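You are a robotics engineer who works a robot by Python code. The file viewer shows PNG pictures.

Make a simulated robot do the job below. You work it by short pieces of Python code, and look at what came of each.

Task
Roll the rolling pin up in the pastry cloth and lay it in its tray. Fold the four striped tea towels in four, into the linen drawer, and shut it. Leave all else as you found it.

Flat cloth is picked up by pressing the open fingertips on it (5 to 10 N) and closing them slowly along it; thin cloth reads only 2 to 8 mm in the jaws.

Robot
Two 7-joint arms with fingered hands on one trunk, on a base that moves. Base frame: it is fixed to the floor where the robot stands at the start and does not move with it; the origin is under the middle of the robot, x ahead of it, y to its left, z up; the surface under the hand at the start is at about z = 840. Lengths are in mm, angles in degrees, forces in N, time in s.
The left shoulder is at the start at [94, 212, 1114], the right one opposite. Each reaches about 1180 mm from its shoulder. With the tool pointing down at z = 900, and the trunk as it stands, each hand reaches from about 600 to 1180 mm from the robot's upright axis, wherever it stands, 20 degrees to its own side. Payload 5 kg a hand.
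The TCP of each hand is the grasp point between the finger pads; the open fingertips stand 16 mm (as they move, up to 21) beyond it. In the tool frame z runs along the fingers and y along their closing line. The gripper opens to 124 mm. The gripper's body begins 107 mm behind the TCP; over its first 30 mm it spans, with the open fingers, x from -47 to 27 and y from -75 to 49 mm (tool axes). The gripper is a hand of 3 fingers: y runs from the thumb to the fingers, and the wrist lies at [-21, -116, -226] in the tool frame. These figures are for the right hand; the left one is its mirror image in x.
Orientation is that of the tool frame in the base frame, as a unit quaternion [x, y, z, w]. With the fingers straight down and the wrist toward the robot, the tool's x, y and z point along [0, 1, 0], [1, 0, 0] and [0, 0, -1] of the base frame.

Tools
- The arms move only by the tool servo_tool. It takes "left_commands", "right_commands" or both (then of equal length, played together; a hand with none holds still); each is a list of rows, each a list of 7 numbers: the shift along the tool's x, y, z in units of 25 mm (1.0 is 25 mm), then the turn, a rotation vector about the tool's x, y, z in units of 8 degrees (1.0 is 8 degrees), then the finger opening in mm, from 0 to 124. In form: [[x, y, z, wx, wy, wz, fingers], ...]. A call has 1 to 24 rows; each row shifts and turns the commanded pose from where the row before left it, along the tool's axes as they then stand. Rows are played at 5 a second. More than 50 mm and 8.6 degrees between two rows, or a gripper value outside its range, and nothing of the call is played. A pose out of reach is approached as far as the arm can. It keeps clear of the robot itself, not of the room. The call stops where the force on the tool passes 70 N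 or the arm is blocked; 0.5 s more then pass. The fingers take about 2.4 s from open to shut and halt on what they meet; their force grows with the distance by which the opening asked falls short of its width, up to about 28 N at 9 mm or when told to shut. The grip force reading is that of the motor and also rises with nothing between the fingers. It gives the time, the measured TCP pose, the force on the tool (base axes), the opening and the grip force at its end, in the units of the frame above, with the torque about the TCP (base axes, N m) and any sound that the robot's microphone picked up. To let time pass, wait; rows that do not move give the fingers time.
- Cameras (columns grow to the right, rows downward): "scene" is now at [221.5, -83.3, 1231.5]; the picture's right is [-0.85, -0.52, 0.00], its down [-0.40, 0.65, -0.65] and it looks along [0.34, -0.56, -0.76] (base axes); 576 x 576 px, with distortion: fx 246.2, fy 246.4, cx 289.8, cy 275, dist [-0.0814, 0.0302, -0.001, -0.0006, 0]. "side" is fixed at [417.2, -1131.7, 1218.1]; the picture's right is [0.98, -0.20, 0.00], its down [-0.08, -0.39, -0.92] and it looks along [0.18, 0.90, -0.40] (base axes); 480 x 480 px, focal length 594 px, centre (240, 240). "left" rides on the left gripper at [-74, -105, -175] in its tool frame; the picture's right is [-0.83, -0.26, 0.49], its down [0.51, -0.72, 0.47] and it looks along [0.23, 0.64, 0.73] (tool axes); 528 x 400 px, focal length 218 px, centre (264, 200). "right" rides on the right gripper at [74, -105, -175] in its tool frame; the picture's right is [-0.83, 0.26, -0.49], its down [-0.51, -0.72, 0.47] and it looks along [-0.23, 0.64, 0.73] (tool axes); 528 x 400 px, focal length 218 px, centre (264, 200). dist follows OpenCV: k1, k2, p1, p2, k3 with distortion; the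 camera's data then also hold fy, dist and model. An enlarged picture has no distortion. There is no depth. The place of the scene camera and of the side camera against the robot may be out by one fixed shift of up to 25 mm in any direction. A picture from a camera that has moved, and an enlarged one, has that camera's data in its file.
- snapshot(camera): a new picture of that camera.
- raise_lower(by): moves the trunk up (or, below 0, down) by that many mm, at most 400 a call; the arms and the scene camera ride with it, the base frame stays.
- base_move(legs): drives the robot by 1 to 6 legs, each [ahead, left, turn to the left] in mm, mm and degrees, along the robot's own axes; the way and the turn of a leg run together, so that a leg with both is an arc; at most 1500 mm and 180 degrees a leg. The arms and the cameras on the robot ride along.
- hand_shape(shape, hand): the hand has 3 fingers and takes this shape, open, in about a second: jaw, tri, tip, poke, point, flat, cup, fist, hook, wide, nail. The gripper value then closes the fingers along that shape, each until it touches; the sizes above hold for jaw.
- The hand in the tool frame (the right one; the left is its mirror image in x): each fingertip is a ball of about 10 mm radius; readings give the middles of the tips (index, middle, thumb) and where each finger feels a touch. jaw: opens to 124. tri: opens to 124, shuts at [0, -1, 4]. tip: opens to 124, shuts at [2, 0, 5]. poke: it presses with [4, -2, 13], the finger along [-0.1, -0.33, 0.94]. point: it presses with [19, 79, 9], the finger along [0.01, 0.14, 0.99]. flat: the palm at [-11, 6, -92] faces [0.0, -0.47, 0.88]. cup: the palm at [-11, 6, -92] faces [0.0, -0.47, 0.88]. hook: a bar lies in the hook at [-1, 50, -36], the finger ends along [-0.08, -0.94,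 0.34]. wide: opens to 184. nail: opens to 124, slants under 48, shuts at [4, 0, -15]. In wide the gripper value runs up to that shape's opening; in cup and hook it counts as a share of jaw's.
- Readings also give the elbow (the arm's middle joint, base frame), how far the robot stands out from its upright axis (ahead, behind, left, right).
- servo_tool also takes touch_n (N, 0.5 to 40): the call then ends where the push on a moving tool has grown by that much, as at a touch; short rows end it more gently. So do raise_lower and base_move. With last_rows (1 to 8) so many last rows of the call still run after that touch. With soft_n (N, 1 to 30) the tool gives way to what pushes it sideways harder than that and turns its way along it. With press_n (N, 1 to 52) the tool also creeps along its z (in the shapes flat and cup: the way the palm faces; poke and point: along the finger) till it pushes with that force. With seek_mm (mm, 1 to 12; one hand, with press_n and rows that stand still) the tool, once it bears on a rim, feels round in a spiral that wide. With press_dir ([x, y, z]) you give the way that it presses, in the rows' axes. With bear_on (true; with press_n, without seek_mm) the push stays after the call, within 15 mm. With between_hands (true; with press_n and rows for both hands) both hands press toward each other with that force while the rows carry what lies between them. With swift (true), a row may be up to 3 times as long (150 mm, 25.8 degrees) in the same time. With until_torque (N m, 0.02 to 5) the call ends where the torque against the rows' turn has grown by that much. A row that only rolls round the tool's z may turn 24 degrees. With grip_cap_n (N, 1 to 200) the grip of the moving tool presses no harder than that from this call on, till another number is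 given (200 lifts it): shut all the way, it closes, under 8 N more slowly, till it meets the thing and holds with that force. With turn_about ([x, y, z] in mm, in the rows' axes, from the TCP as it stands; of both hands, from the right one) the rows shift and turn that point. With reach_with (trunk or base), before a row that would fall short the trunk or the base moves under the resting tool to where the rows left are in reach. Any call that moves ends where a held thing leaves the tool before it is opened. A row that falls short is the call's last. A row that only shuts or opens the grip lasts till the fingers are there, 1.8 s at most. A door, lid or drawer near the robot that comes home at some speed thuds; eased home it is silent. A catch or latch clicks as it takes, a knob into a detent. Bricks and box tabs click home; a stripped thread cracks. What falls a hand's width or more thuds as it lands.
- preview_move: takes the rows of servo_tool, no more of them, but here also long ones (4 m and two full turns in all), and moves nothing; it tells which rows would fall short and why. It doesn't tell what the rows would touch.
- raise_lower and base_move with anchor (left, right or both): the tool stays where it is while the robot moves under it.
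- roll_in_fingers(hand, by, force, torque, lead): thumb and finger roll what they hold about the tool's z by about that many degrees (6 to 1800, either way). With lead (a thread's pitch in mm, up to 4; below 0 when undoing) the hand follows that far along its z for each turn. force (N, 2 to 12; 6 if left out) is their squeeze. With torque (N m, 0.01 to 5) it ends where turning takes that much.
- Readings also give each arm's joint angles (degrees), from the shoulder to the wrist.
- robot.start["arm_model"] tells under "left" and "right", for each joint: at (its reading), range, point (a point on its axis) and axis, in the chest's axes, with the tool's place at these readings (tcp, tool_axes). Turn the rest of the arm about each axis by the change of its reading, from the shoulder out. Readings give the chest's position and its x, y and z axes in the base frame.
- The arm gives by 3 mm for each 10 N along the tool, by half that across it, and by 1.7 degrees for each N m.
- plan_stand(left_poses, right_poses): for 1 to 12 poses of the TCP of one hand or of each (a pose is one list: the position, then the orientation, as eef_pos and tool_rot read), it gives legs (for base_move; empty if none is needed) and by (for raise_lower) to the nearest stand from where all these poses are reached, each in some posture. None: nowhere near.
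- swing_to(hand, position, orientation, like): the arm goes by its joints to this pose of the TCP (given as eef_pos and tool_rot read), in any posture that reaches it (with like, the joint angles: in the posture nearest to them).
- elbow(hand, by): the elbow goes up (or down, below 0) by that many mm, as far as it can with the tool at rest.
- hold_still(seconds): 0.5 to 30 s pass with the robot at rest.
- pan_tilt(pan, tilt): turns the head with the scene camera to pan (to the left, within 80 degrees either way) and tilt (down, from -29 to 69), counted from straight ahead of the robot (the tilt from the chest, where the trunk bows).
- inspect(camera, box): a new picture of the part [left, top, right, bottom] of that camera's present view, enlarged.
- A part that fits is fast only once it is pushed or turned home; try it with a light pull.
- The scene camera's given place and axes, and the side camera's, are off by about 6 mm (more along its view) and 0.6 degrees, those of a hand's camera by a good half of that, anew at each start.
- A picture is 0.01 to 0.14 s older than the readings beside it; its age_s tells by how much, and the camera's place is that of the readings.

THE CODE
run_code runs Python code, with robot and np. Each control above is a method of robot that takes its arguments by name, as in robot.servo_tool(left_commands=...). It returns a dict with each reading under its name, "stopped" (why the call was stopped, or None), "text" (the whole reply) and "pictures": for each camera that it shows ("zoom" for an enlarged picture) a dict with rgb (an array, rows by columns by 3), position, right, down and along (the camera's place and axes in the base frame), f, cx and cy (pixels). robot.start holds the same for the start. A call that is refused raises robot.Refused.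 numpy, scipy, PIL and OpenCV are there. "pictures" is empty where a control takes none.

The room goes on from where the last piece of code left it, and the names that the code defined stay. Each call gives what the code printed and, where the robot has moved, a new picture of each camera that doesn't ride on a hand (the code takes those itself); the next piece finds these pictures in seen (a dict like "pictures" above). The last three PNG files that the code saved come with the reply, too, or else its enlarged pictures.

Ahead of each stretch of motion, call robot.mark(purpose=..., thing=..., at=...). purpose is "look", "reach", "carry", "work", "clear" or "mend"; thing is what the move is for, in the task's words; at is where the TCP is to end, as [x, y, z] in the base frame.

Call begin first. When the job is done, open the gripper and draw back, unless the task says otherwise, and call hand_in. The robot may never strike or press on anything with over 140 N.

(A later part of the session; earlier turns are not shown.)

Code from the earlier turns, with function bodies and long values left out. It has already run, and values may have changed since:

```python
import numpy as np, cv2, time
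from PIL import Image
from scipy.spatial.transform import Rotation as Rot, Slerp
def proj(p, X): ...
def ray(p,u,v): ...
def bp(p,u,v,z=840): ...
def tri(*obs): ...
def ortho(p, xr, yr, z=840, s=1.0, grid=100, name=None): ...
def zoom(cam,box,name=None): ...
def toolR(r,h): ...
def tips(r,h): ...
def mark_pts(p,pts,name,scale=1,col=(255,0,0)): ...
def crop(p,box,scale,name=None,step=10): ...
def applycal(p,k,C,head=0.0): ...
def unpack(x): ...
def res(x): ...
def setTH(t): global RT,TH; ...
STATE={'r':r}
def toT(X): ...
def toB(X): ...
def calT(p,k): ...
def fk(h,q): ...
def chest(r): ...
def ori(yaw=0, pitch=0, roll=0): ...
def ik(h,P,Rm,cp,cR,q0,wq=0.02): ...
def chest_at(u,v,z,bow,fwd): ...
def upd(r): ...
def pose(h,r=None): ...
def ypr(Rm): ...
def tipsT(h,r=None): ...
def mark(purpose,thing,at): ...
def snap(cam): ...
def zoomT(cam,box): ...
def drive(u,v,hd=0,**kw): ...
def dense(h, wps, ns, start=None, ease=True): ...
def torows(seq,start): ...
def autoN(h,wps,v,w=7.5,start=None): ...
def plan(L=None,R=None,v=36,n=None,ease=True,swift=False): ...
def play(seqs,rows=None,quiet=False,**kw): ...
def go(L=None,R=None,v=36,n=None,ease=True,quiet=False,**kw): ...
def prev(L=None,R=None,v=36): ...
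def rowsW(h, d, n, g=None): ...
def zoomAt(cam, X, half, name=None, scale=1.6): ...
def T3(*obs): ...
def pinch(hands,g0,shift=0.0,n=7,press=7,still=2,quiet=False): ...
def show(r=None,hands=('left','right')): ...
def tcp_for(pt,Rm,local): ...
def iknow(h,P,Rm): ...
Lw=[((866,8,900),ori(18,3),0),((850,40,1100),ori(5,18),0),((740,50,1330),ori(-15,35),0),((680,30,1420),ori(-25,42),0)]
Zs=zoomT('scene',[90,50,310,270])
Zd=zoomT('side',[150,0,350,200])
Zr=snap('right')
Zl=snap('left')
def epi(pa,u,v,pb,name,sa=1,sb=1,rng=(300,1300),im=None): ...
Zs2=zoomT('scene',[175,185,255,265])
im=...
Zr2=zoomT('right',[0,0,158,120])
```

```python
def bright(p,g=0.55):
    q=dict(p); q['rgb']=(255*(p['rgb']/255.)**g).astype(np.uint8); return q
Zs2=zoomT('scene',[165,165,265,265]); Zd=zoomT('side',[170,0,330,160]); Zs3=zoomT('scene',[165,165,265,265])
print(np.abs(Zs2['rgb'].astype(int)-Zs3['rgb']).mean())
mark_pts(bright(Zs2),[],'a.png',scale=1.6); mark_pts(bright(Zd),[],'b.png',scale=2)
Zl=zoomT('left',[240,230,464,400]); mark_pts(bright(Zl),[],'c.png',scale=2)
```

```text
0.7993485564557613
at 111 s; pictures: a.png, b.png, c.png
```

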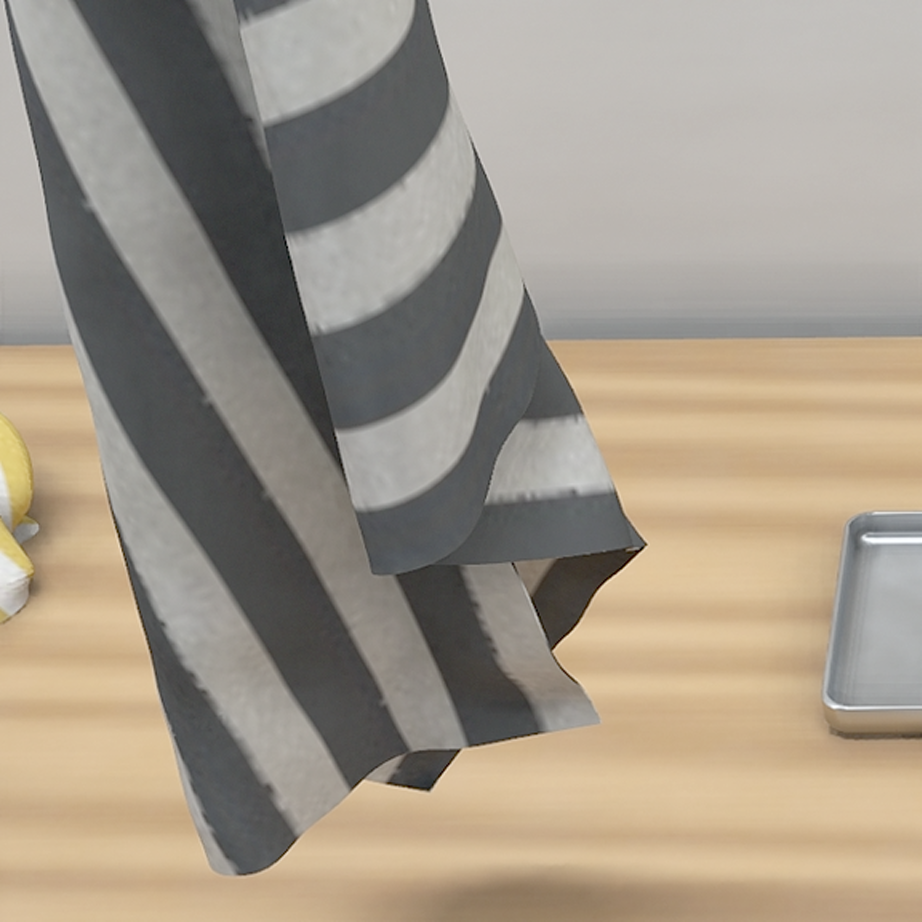

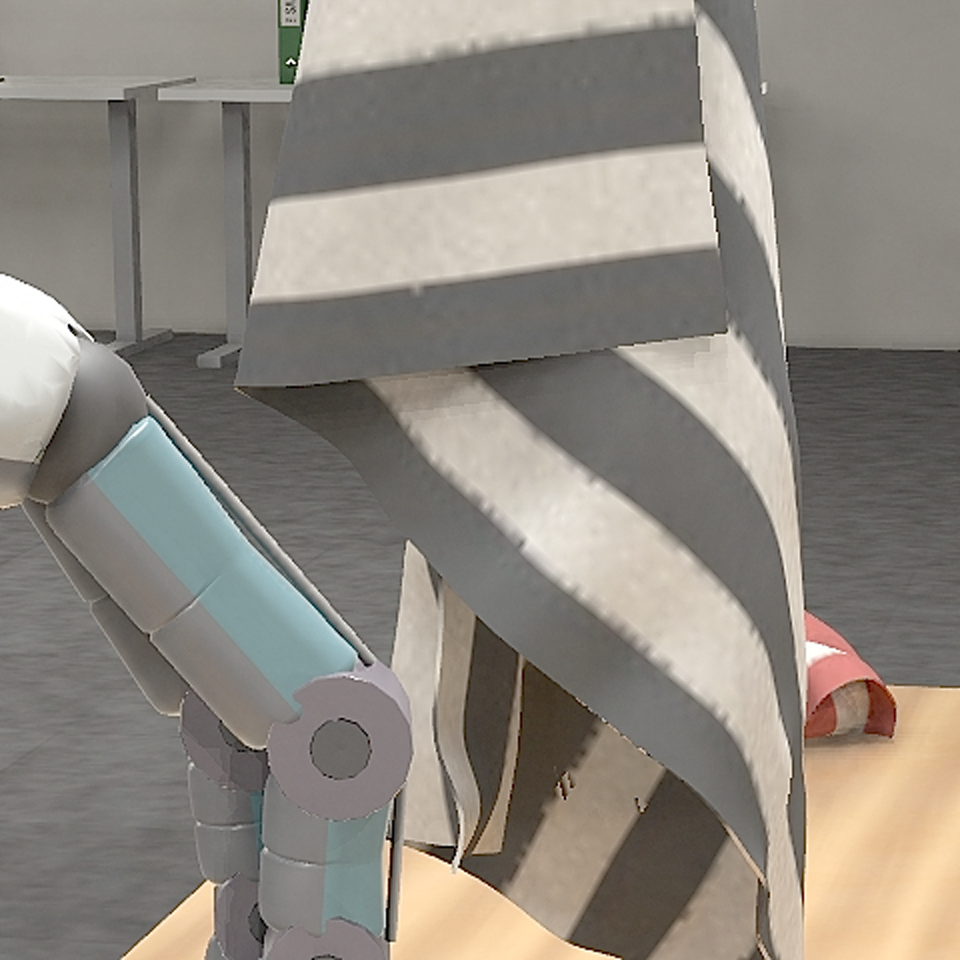

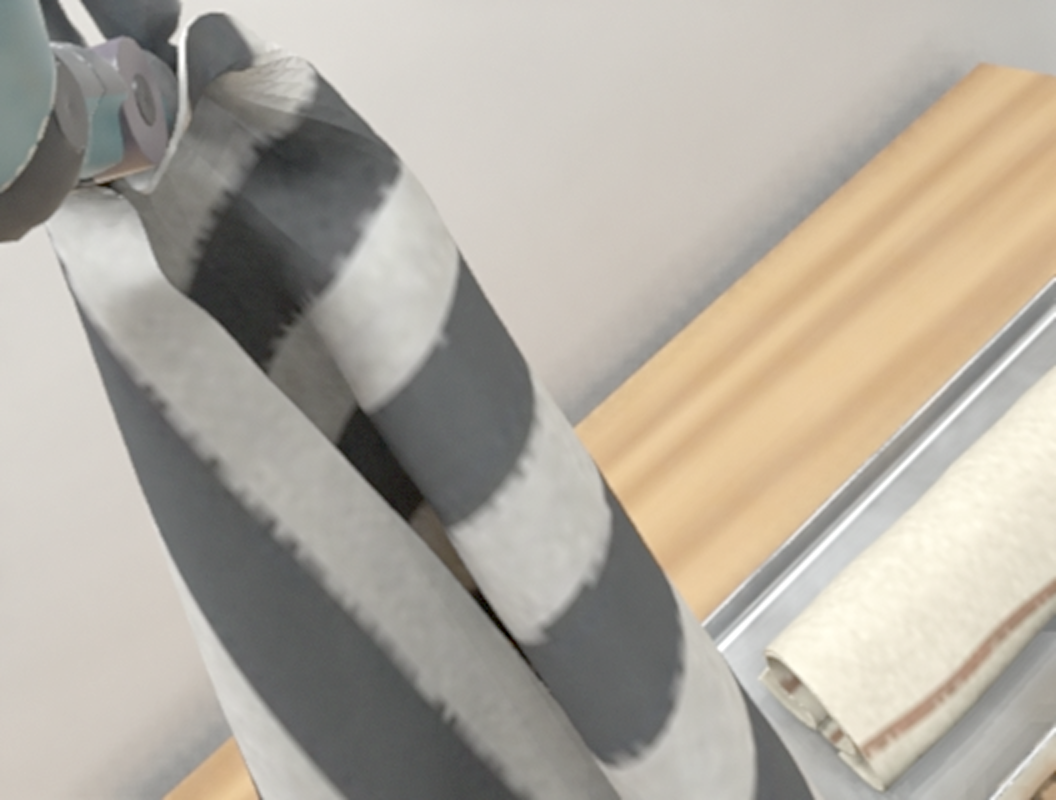

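```python
Zr2=zoomT('right',[0,0,158,120]); Zd2=zoomT('side',[220,70,300,170])
mark_pts(bright(Zd2),[],'b.png',scale=2)
print('C',T3((Zs2,1.6,598,722),(Zd,2,456,872),(Zr2,2,220,482)))
print('edge kink',T3((Zs2,1.6,555,650),(Zr2,2,110,240)))
print('bottom b1',T3((Zs2,1.6,540,730),(Zr2,2,100,408)))
print('D',T3((Zs2,1.6,430,792),(Zr2,2,278,597)))
im=None
for u,v in ((598,722),(555,650),(515,562),(540,730),(465,745),(645,545)):
    im=epi(Zs2,u,v,bright(Zr2),'a.png',1.6,2,rng=(550,1000),im=im)
```

```text
C (array([674.2,  -5.7, 993. ]), array([0.9, 0.7, 1.2]))
edge kink (array([ 669.1,    1.1, 1027.4]), array([0.9, 0.9]))
bottom b1 (array([671.9,  14.8, 991.1]), array([0.2, 0.2]))
D (array([743.4,  93. , 894. ]), array([0.9, 0.9]))
at 111 s; pictures: b.png, a.png
```

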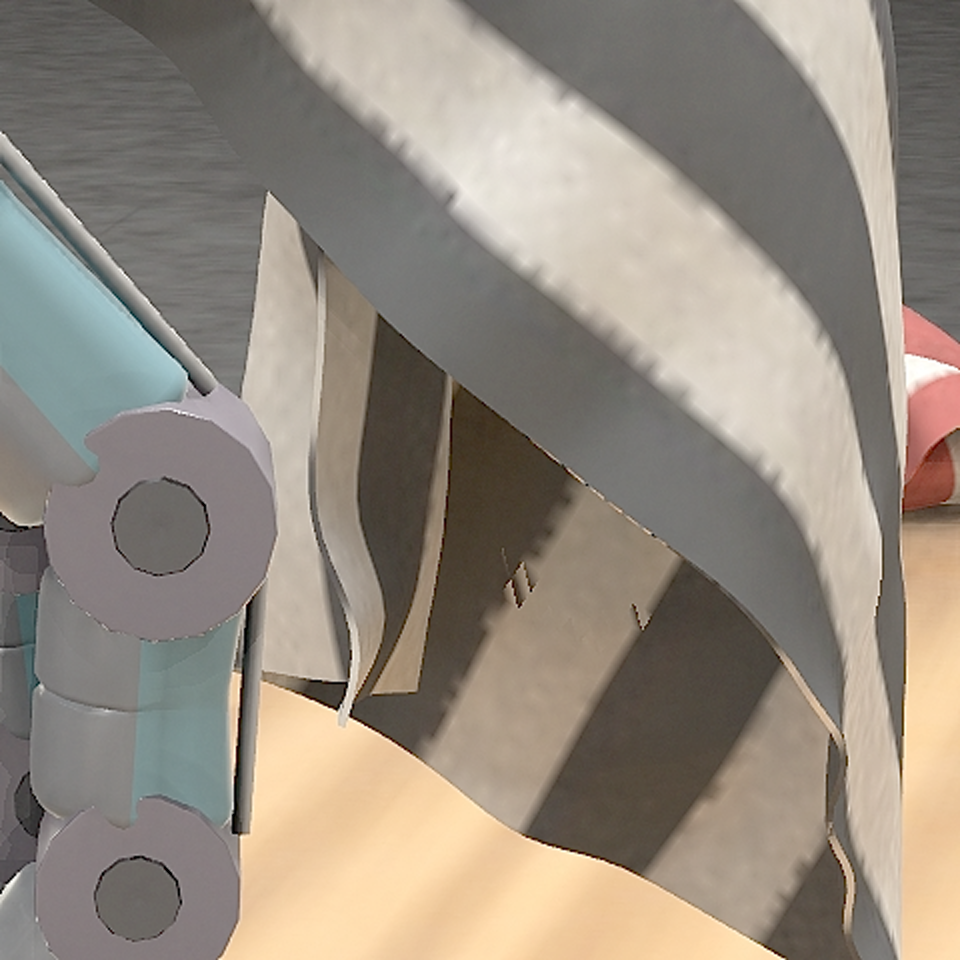

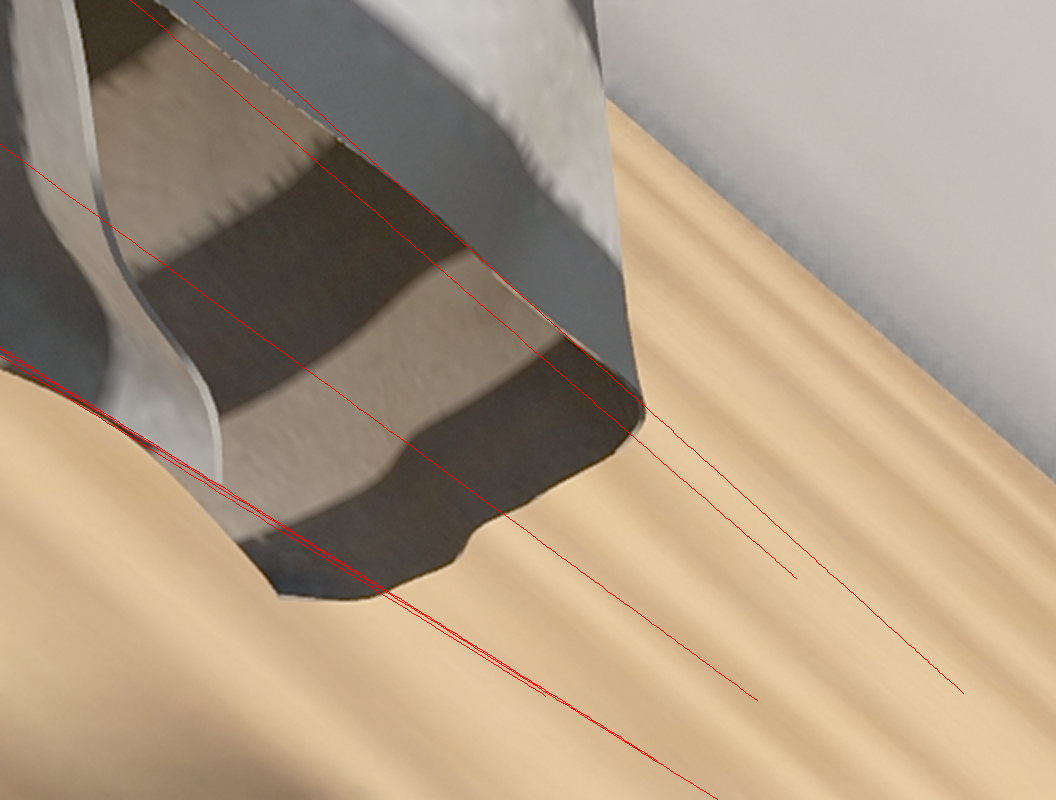

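```python
def oriH(hand,h,e=0,tw=0):
    # fingers point along heading h, elevation e; closing line horizontal (thumb toward the robot); tw twists about z
    h_,e_=np.radians([h,e]); z=np.array([np.cos(h_)*np.cos(e_),np.sin(h_)*np.cos(e_),np.sin(e_)])
    y=np.array([np.sin(h_),-np.cos(h_),0]) if hand=='right' else np.array([-np.sin(h_),np.cos(h_),0])
    return np.stack([np.cross(y,z),y,z],1)@Rot.from_euler('z',tw,degrees=True).as_matrix()
Rg=oriH('right',68,12); Pg=np.array([670,15,1015.]); Pp=Pg-np.array([5,75,12])
iknow('right',Pp,Rg); iknow('right',Pg,Rg)
Rw=[(Pp,Rg,34)]; prev(None,Rw+[(Pg,Rg,34)])
mark('reach','black tea towel',Pg)
r=go(R=Rw,v=30)
def ghost(P,Rm,g,hand):
    s=1 if hand=='right' else -1
    return [P+Rm@np.array(a) for a in ((8*s,g/2+10,5),(-16*s,g/2+10,5),(0,-g/2-10,3),(0,0,4))]
Zr=zoomAt('right',Pg,80); Zs=zoomAt('scene',Pg,110)
mark_pts(bright(Zr),ghost(Pg,Rg,34,'right')+[(674,-6,993)],'a.png',scale=2); mark_pts(bright(Zs),ghost(Pg,Rg,34,'right')+[(674,-6,993)],'b.png',scale=1.6)
```

```text
right [ 665.  -60. 1003.] q [ 22.   4. -30.  93.  53.  -0.  53.] err 0.0 elbow [  93. -435.  896.] wrist [ 477. -217.  935.]
right [ 670.   15. 1015.] q [ 22.  -6. -29.  89.  50.  -2.  48.] err 0.0 elbow [  97. -356.  901.] wrist [ 482. -142.  947.]
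every row is in reach
t 114.0 stopped None base [ -43.5 -203.9] -0.1 chest [ -41.2 -208.1 1366.1]
  right [ 667.5  -60.2 1003.5] ypr [-22.   -0.2 102. ] gap 32.3 gf 0.1 F [0.4 0.3 0.2] Mtool [-1. -3.  3.] elb [  92.2 -434.3  898.4] q [ 22   4 -29  93  48  -1  58]
at 114 s; pictures: scene, side, a.png, b.png
```

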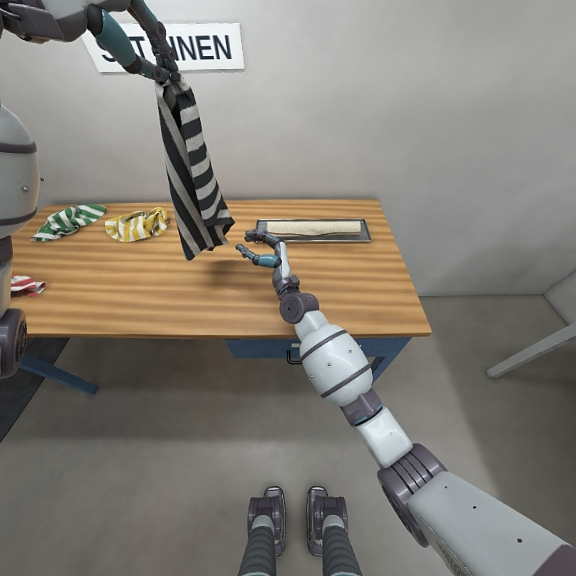

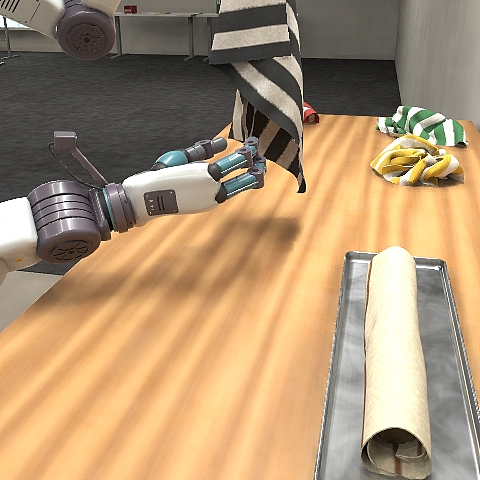

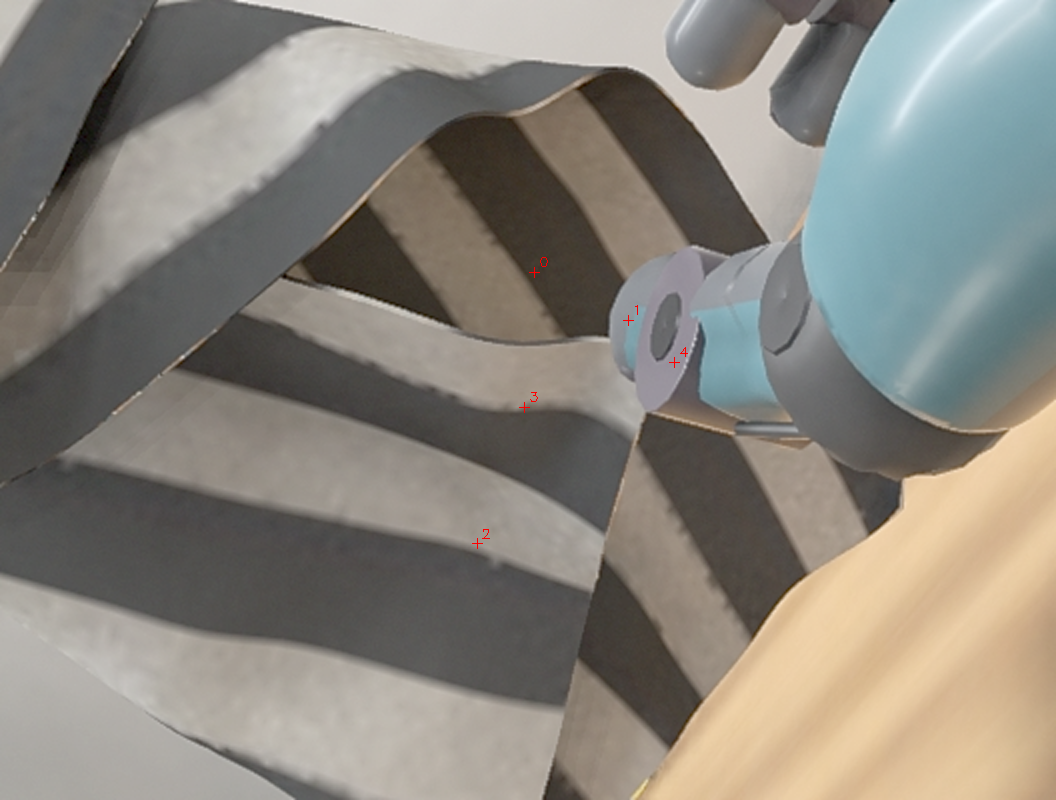

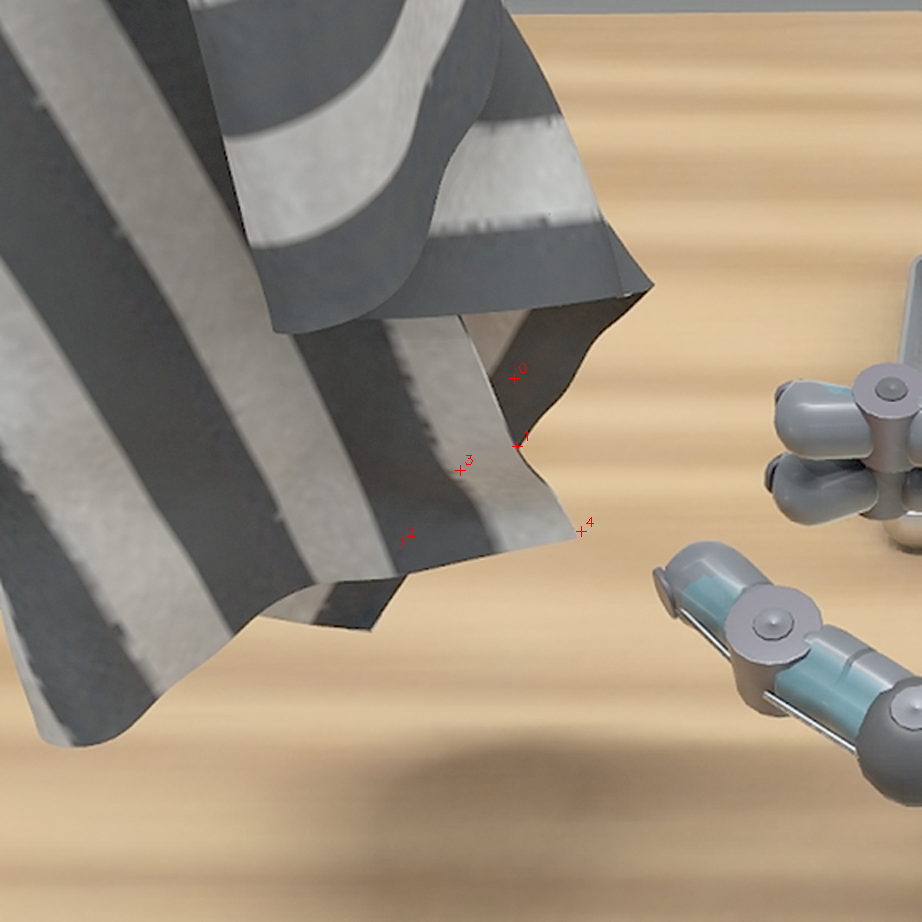

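```python
mark('reach','black tea towel',Pg)
r=go(R=[(Pg+[-1,1,0],Rg,34),(None,None,0),(None,None,0)],n=[4,4,1],grip_cap_n=15); print(r['right_fingertips'])
Zr=zoomAt('right',Pg,80); Zs=zoomAt('scene',Pg,110)
mark_pts(bright(Zr),[],'a.png',scale=1.5); mark_pts(bright(Zs),[],'b.png',scale=1.3)
```

```text
t 119.0 stopped None base [ -43.5 -203.9] -0.1 chest [ -41.2 -207.9 1366. ]
  right [ 668.2   16.1 1014.8] ypr [-21.9  -0.  102. ] gap 0.0 gf 7.5 F [-0.5 -0.4  0.4] Mtool [-0.  4.  1.] elb [  91.5 -355.7  898.1] q [ 22  -6 -28  89  44  -2  54]
    left_mean force [-0.11, -0.16, -0.45]
    right_mean force [-0.14, -0.02, 0.11]
[[8.9, 8.0, 5.9], [-16.2, 4.9, 5.0], [-0.7, -12.1, 4.7]]
at 119 s; pictures: scene, side, a.png, b.png
```

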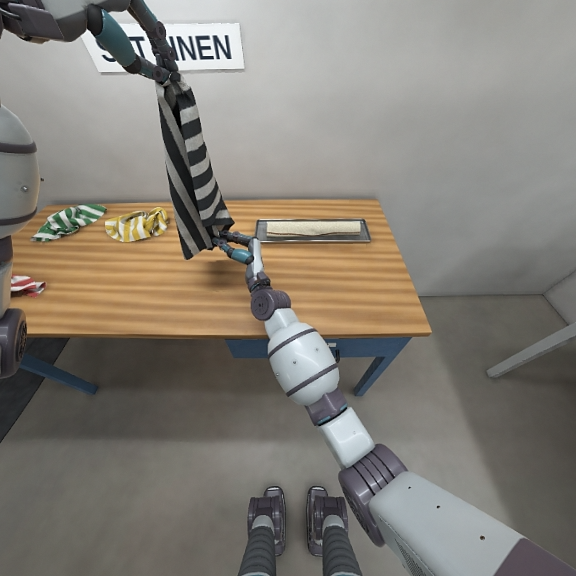

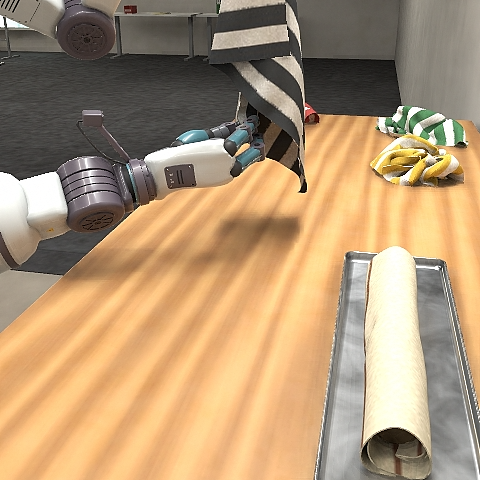

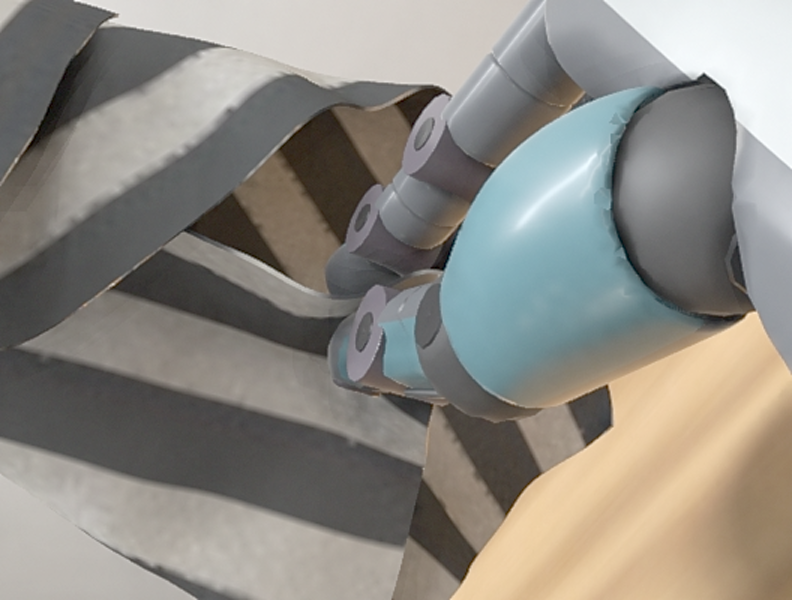

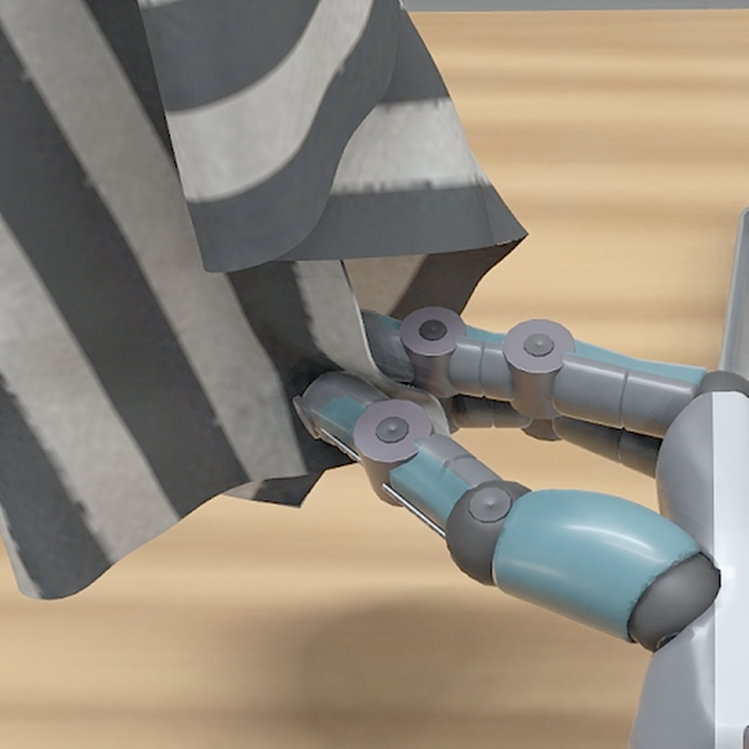

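```python
Lw=[((665,70,1375),ori(0,35),0),((630,130,1295),ori(30,22),0),((585,180,1170),ori(60,10),0)]
Rw=[((575,5,1050),oriH('right',72,-5),0),((545,-130,1105),ori(-5,8,55),0),((580,-195,1170),ori(8,10,25),0)]
for w in Lw: iknow('left',w[0],w[1])
for w in Rw: iknow('right',w[0],w[1])
prev(Lw,Rw)
```

```text
left [ 665   70 1375] q [ 60.  41. -14. 125.  29. -88.  32.] err 0.0 elbow [ 277.  309. 1144.] wrist [ 441.   91. 1493.]
left [ 630  130 1295] q [  60.   40.  -21.  125.   12. -114.   47.] err 0.0 elbow [ 280.  303. 1139.] wrist [ 453.   53. 1461.]
left [ 585  180 1170] q [  90.   62.  -75.  121.   43. -115.  105.] err 0.0 elbow [ 228.  412. 1321.] wrist [ 490.   58. 1372.]
right [ 575    5 1050] q [ 10. -12. -22. 112.  20. -33.  57.] err 0.0 elbow [  -0. -305.  897.] wrist [ 395. -175. 1048.]
right [ 545 -130 1105] q [ 27.  15. -25. 129.  26. -65.  63.] err 0.0 elbow [ 131. -533.  921.] wrist [ 398. -315. 1200.]
right [ 580 -195 1170] q [ 53.  29. -35. 126.  38. -85.  56.] err 0.0 elbow [ 287. -630. 1061.] wrist [ 449. -329. 1342.]
every row is in reach
at 121 s; pictures: scene, side
```

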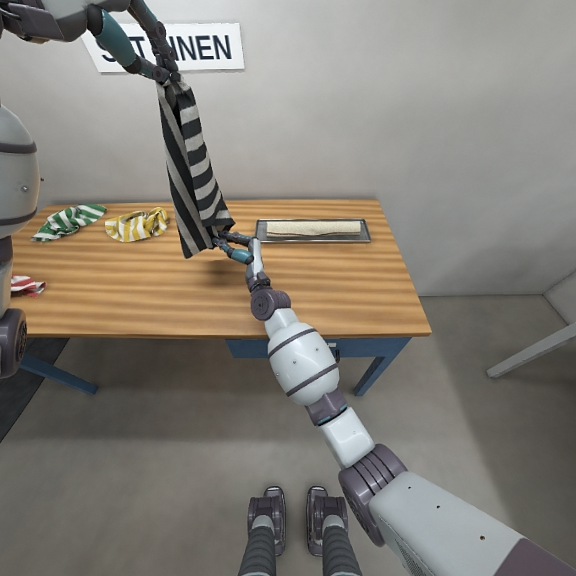

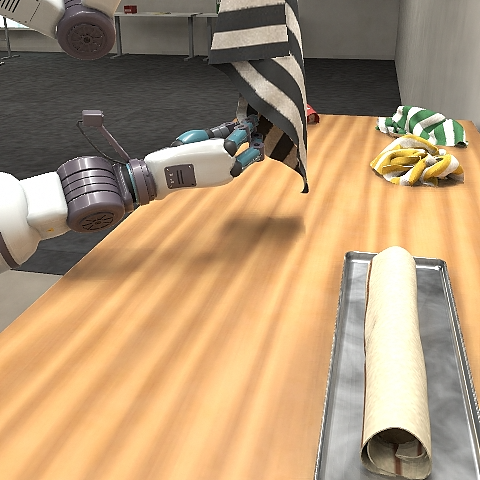

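```python
Lw=[((670,70,1375),ori(-5,38),0),((645,130,1295),ori(22,32),0),((610,180,1170),ori(45,24),0)]
Rw=[((580,5,1050),oriH('right',72,-5),0),((560,-130,1105),ori(-5,8,55),0),((605,-195,1170),ori(8,12,25),0)]
iknow('left',*Lw[-1][:2])
mark('work','black tea towel',Rw[-1][0])
r=go(Lw,Rw,v=26)
Zs=zoomT('scene',[60,110,340,390]); mark_pts(bright(Zs,0.7),[],'a.png',scale=1.7)
```

```text
left [ 610  180 1170] q [  43.   39.  -19.  126.   -6. -111.   55.] err 0.0 elbow [ 203.  299. 1058.] wrist [ 455.   55. 1329.]
t 124.8 stopped None base [ -43.4 -203.9] -0.1 chest [ -40.9 -207.7 1365.8]
  left [ 612.6  179.5 1170. ] ypr [45.3 24.1 -0.6] gap 4.6 gf 15.1 F [-0.2 -0.3  0.2] Mtool [-4. -0. -1.] elb [ 204.8  305.5 1064.4] q [  44   41  -20  126   -5 -111   57]
  right [ 603.1 -192.9 1169.7] ypr [ 8.1 12.4 24.8] gap 0.0 gf 15.3 F [ 0.1  0.6 -0.4] Mtool [1. 2. 1.] elb [ 296.5 -646.7 1081.6] q [ 56  31 -39 124  38 -79  58]
at 125 s; pictures: scene, side, a.png
```

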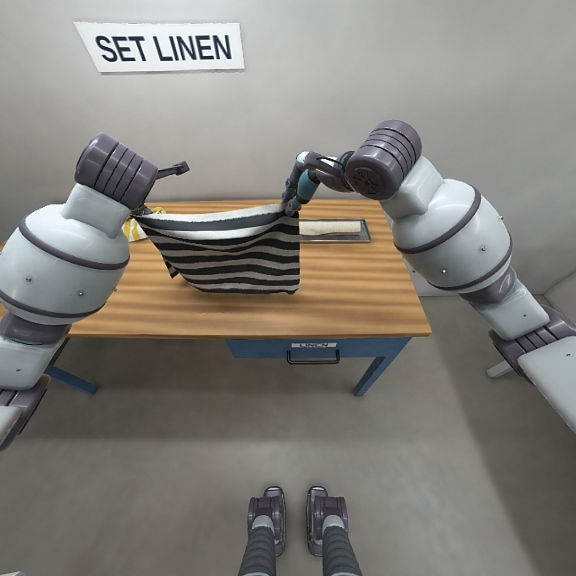

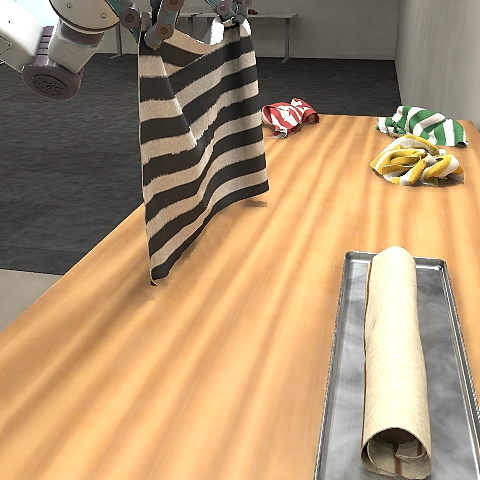

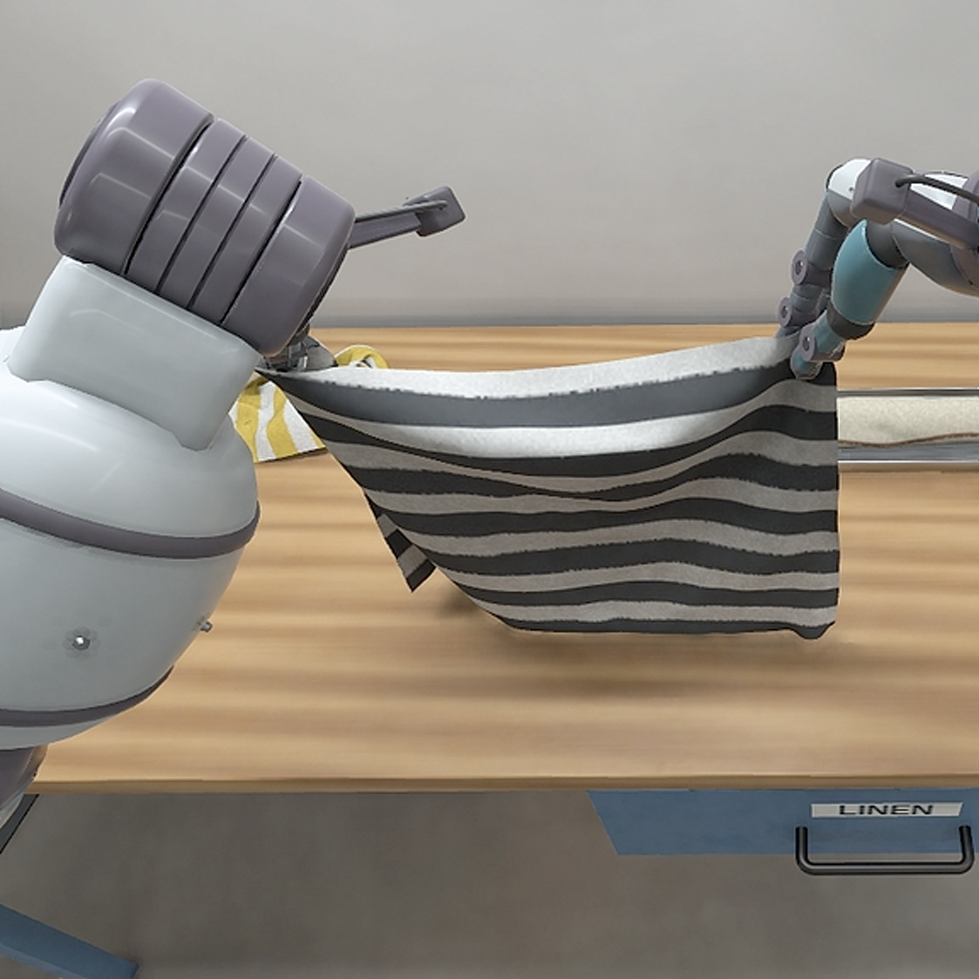

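```python
Zl=snap('left'); Zr=snap('right'); Zd=zoomT('side',[120,0,320,220]); Zs=zoomT('scene',[120,190,320,310])
Image.fromarray(np.vstack([crop(bright(Zl,0.7),(0,0,528,400),1.6),crop(bright(Zr,0.7),(0,0,528,400),1.6)])).save('a.png')
mark_pts(bright(Zd,0.7),[],'b.png',scale=2); mark_pts(bright(Zs,0.7),[],'c.png',scale=1.6)
```

```text
at 129 s; pictures: a.png, b.png, c.png
```

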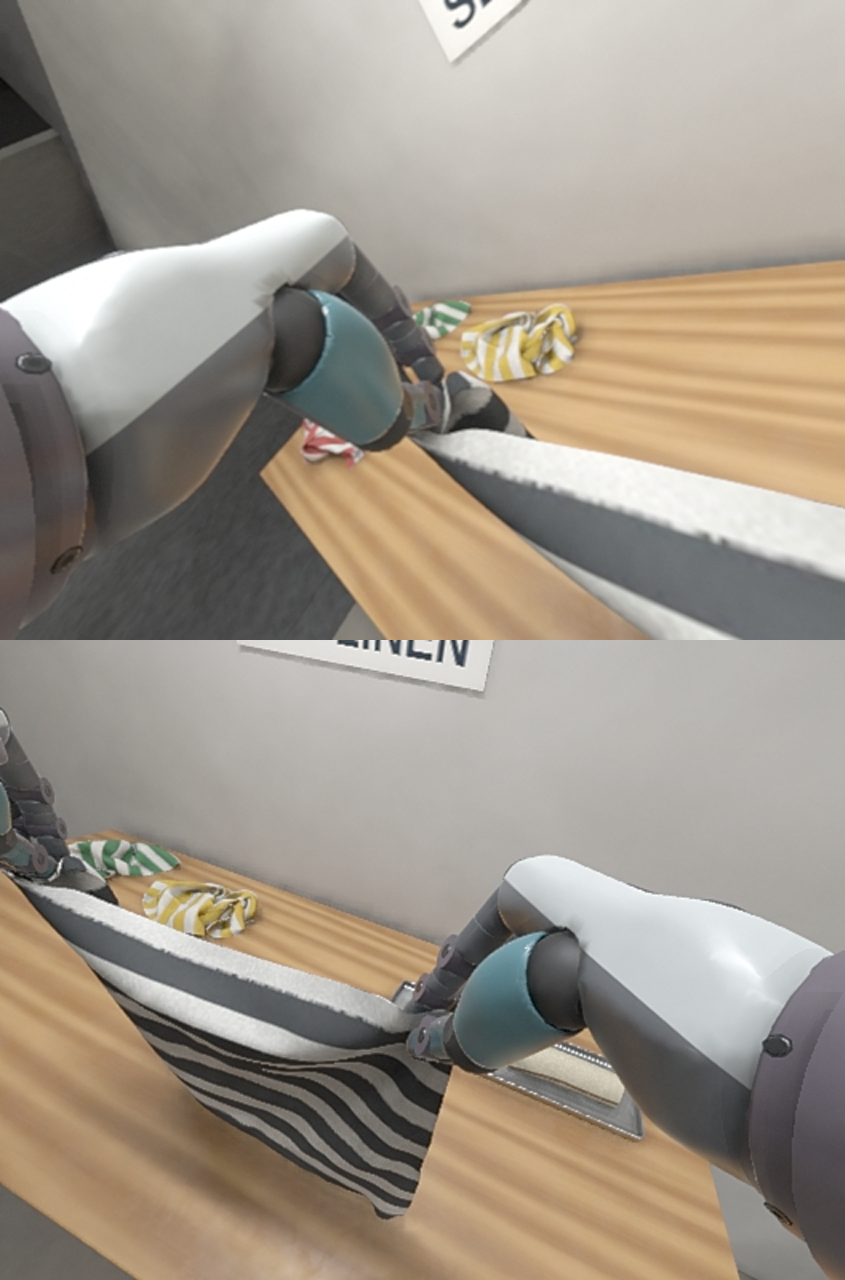

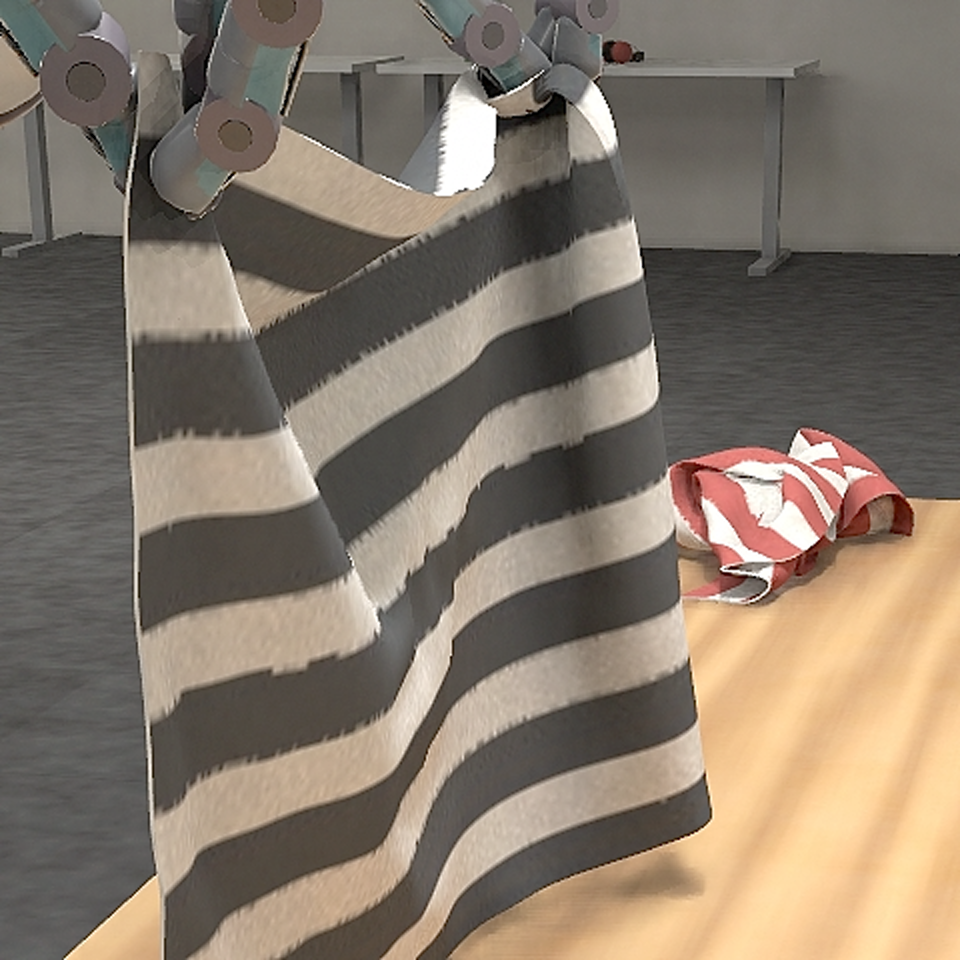

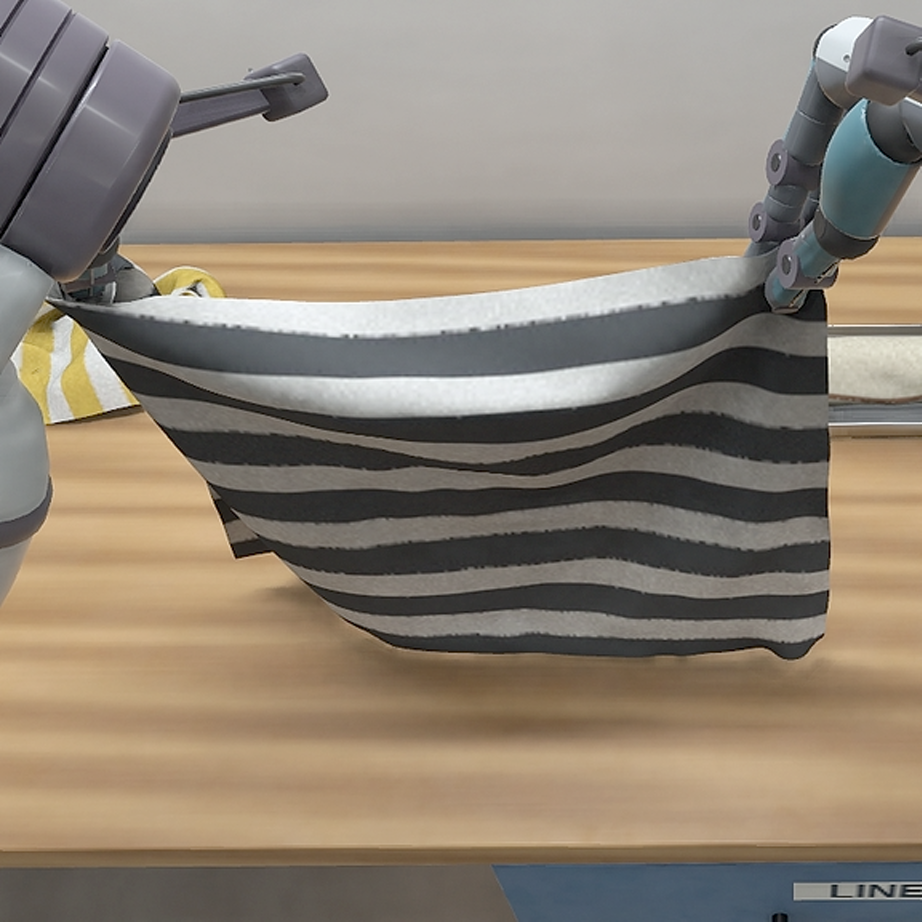

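```python
vl,vr=192,-203
path=[(540,1168),(492,1148),(510,1120),(610,1050),(700,985),(755,945)]
Lo=[ori(47,24),ori(50,24),ori(52,22),ori(56,18),ori(60,12),ori(62,10)]
Ro=[ori(6,12,20),ori(5,12,16),ori(4,10,14),ori(3,4,12),ori(2,0,10),ori(2,0,10)]
Lw=[((u,vl,z),o,0) for (u,z),o in zip(path,Lo)]; Rw=[((u,vr,z-3),o,0) for (u,z),o in zip(path,Ro)]
prev(Lw,Rw); iknow('left',*Lw[1][:2]); iknow('left',*Lw[-1][:2])
mark('work','black tea towel',Rw[-1][0])
r=go(Lw,Rw,v=[18,14,14,22,22,18])
Zs=zoomT('scene',[120,200,340,360]); mark_pts(bright(Zs,0.7),[],'a.png',scale=1.6)
ortho(bright(Zs,0.7),(420,860),(-300,320),z=842,s=1.6,grid=50,name='b.png');
```

```text
every row is in reach
left [ 492  192 1148] q [  27.   28.   -4.  141.  -22. -115.   40.] err 0.0 elbow [128. 224. 962.] wrist [ 349.   54. 1307.]
left [755 192 945] q [ 47.  26. -24.  86. -10. -98.  71.] err 0.0 elbow [ 260.  201. 1026.] wrist [ 664.   67. 1147.]
t 139.0 stopped None base [ -43.5 -203.9] -0.1 chest [ -41.6 -209.1 1364.9]
  left [752.1 190.7 945.4] ypr [61.7  9.9  0.2] gap 4.2 gf 15.0 F [-0.  -1.7  0. ] Mtool [-1. -2.  2.] elb [251.1  92.3 979.1] q [ 43  11  -5  87 -28 -93  55]
  right [ 753.2 -206.9  941.1] ypr [ 1.6 -0.3 10. ] gap 0.0 gf 15.2 F [-0.1  0.3 -0.6] Mtool [-1.  4.  1.] elb [ 327.5 -570.8 1067.2] q [ 59  22 -51  88  29 -73  50]
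at 139 s; pictures: scene, side, a.png, b.png
```

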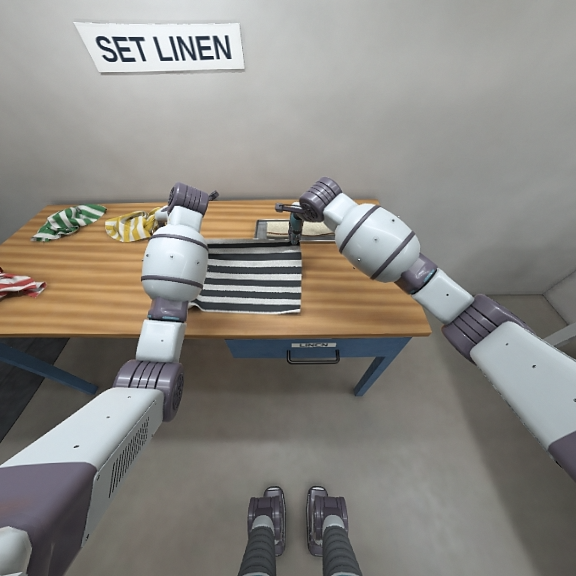

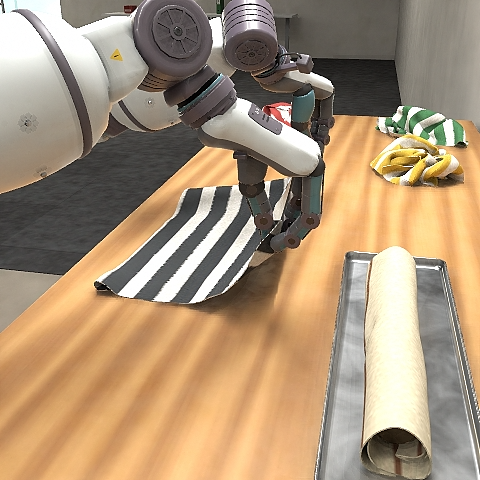

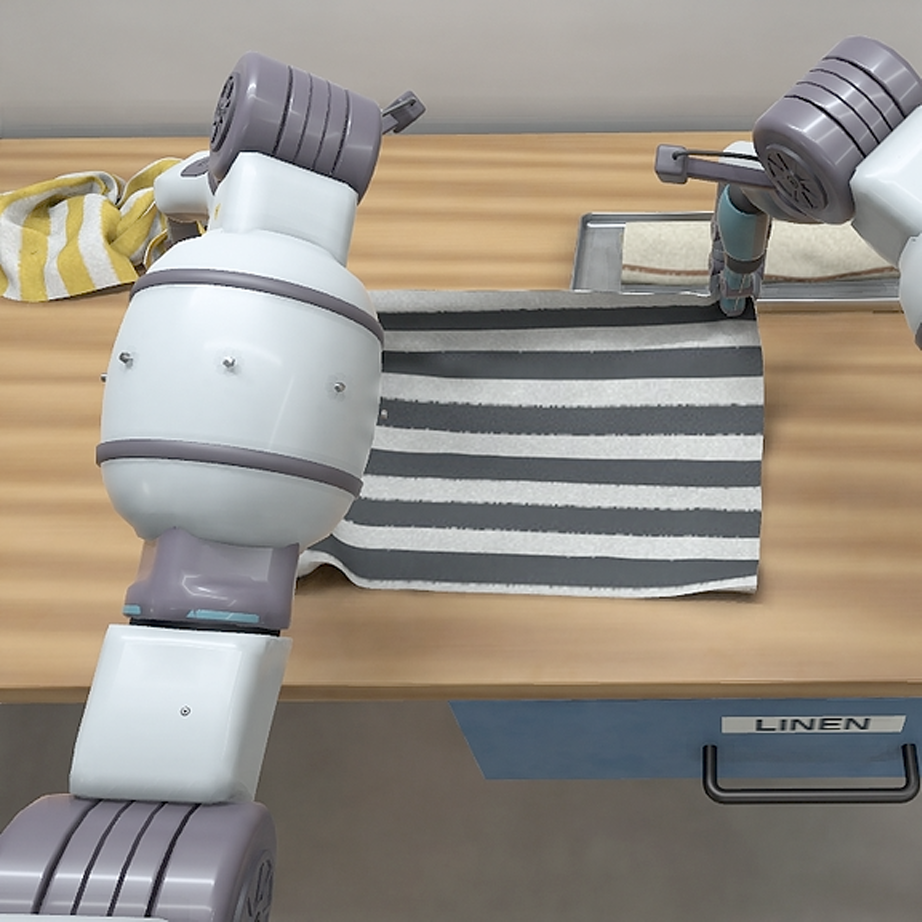

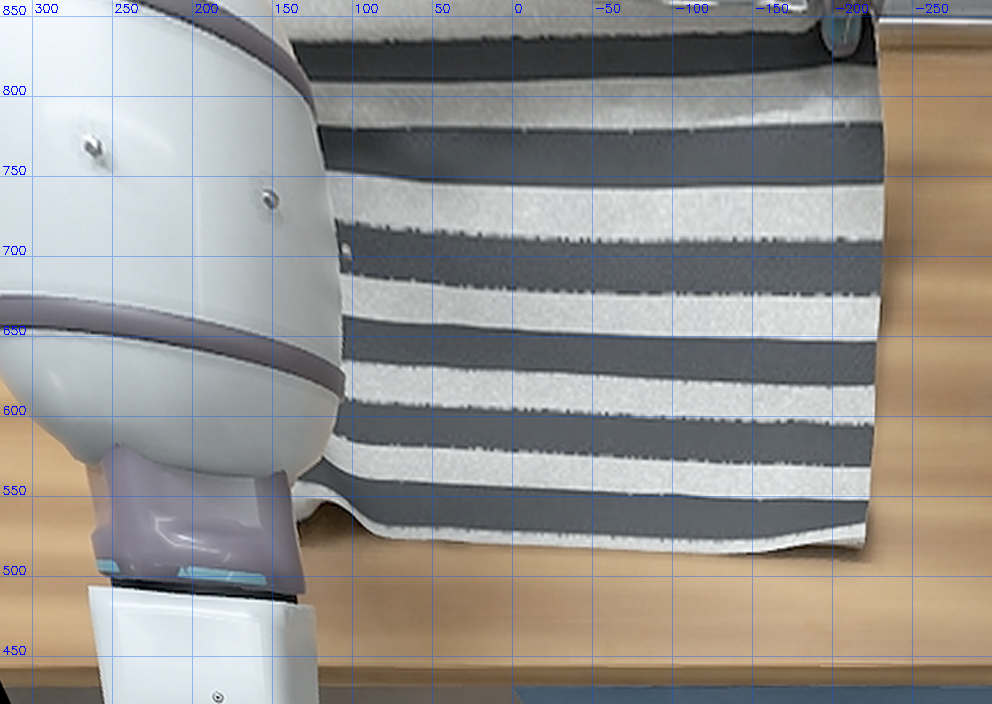

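```python
path=[(680,1030),(560,1122),(505,1150)]
Lo=[ori(58,14),ori(52,22),ori(48,25)]; Ro=[ori(3,4,12),ori(4,10,14),ori(5,12,16)]
Lw=[((u,vl,z),o,0) for (u,z),o in zip(path,Lo)]; Rw=[((u,vr-2,z-3),o,0) for (u,z),o in zip(path,Ro)]
mark('mend','black tea towel',Rw[-1][0])
r=go(Lw,Rw,v=[24,22,12])
Zd=zoomT('side',[20,20,320,320]); mark_pts(bright(Zd,0.7),[],'a.png',scale=2)
```

```text
t 144.0 stopped None base [ -43.5 -203.9] -0.1 chest [ -40.  -208.2 1365.7]
  left [ 505.5  193.9 1149.9] ypr [48.2 25.1 -0.1] gap 2.8 gf 14.9 F [-0.1 -0.9 -0.1] Mtool [-1.  1. -6.] elb [139.3 106.  918.5] q [  27   12    3  140  -30 -105   24]
  right [ 504.8 -203.2 1148.9] ypr [ 5.  12.3 16.2] gap 0.0 gf 15.0 F [ 0.2  1.6 -0.4] Mtool [1. 4. 0.] elb [ 283.1 -656.4 1075.6] q [ 55  32 -45 138  28 -95  66]
at 144 s; pictures: scene, side, a.png
```

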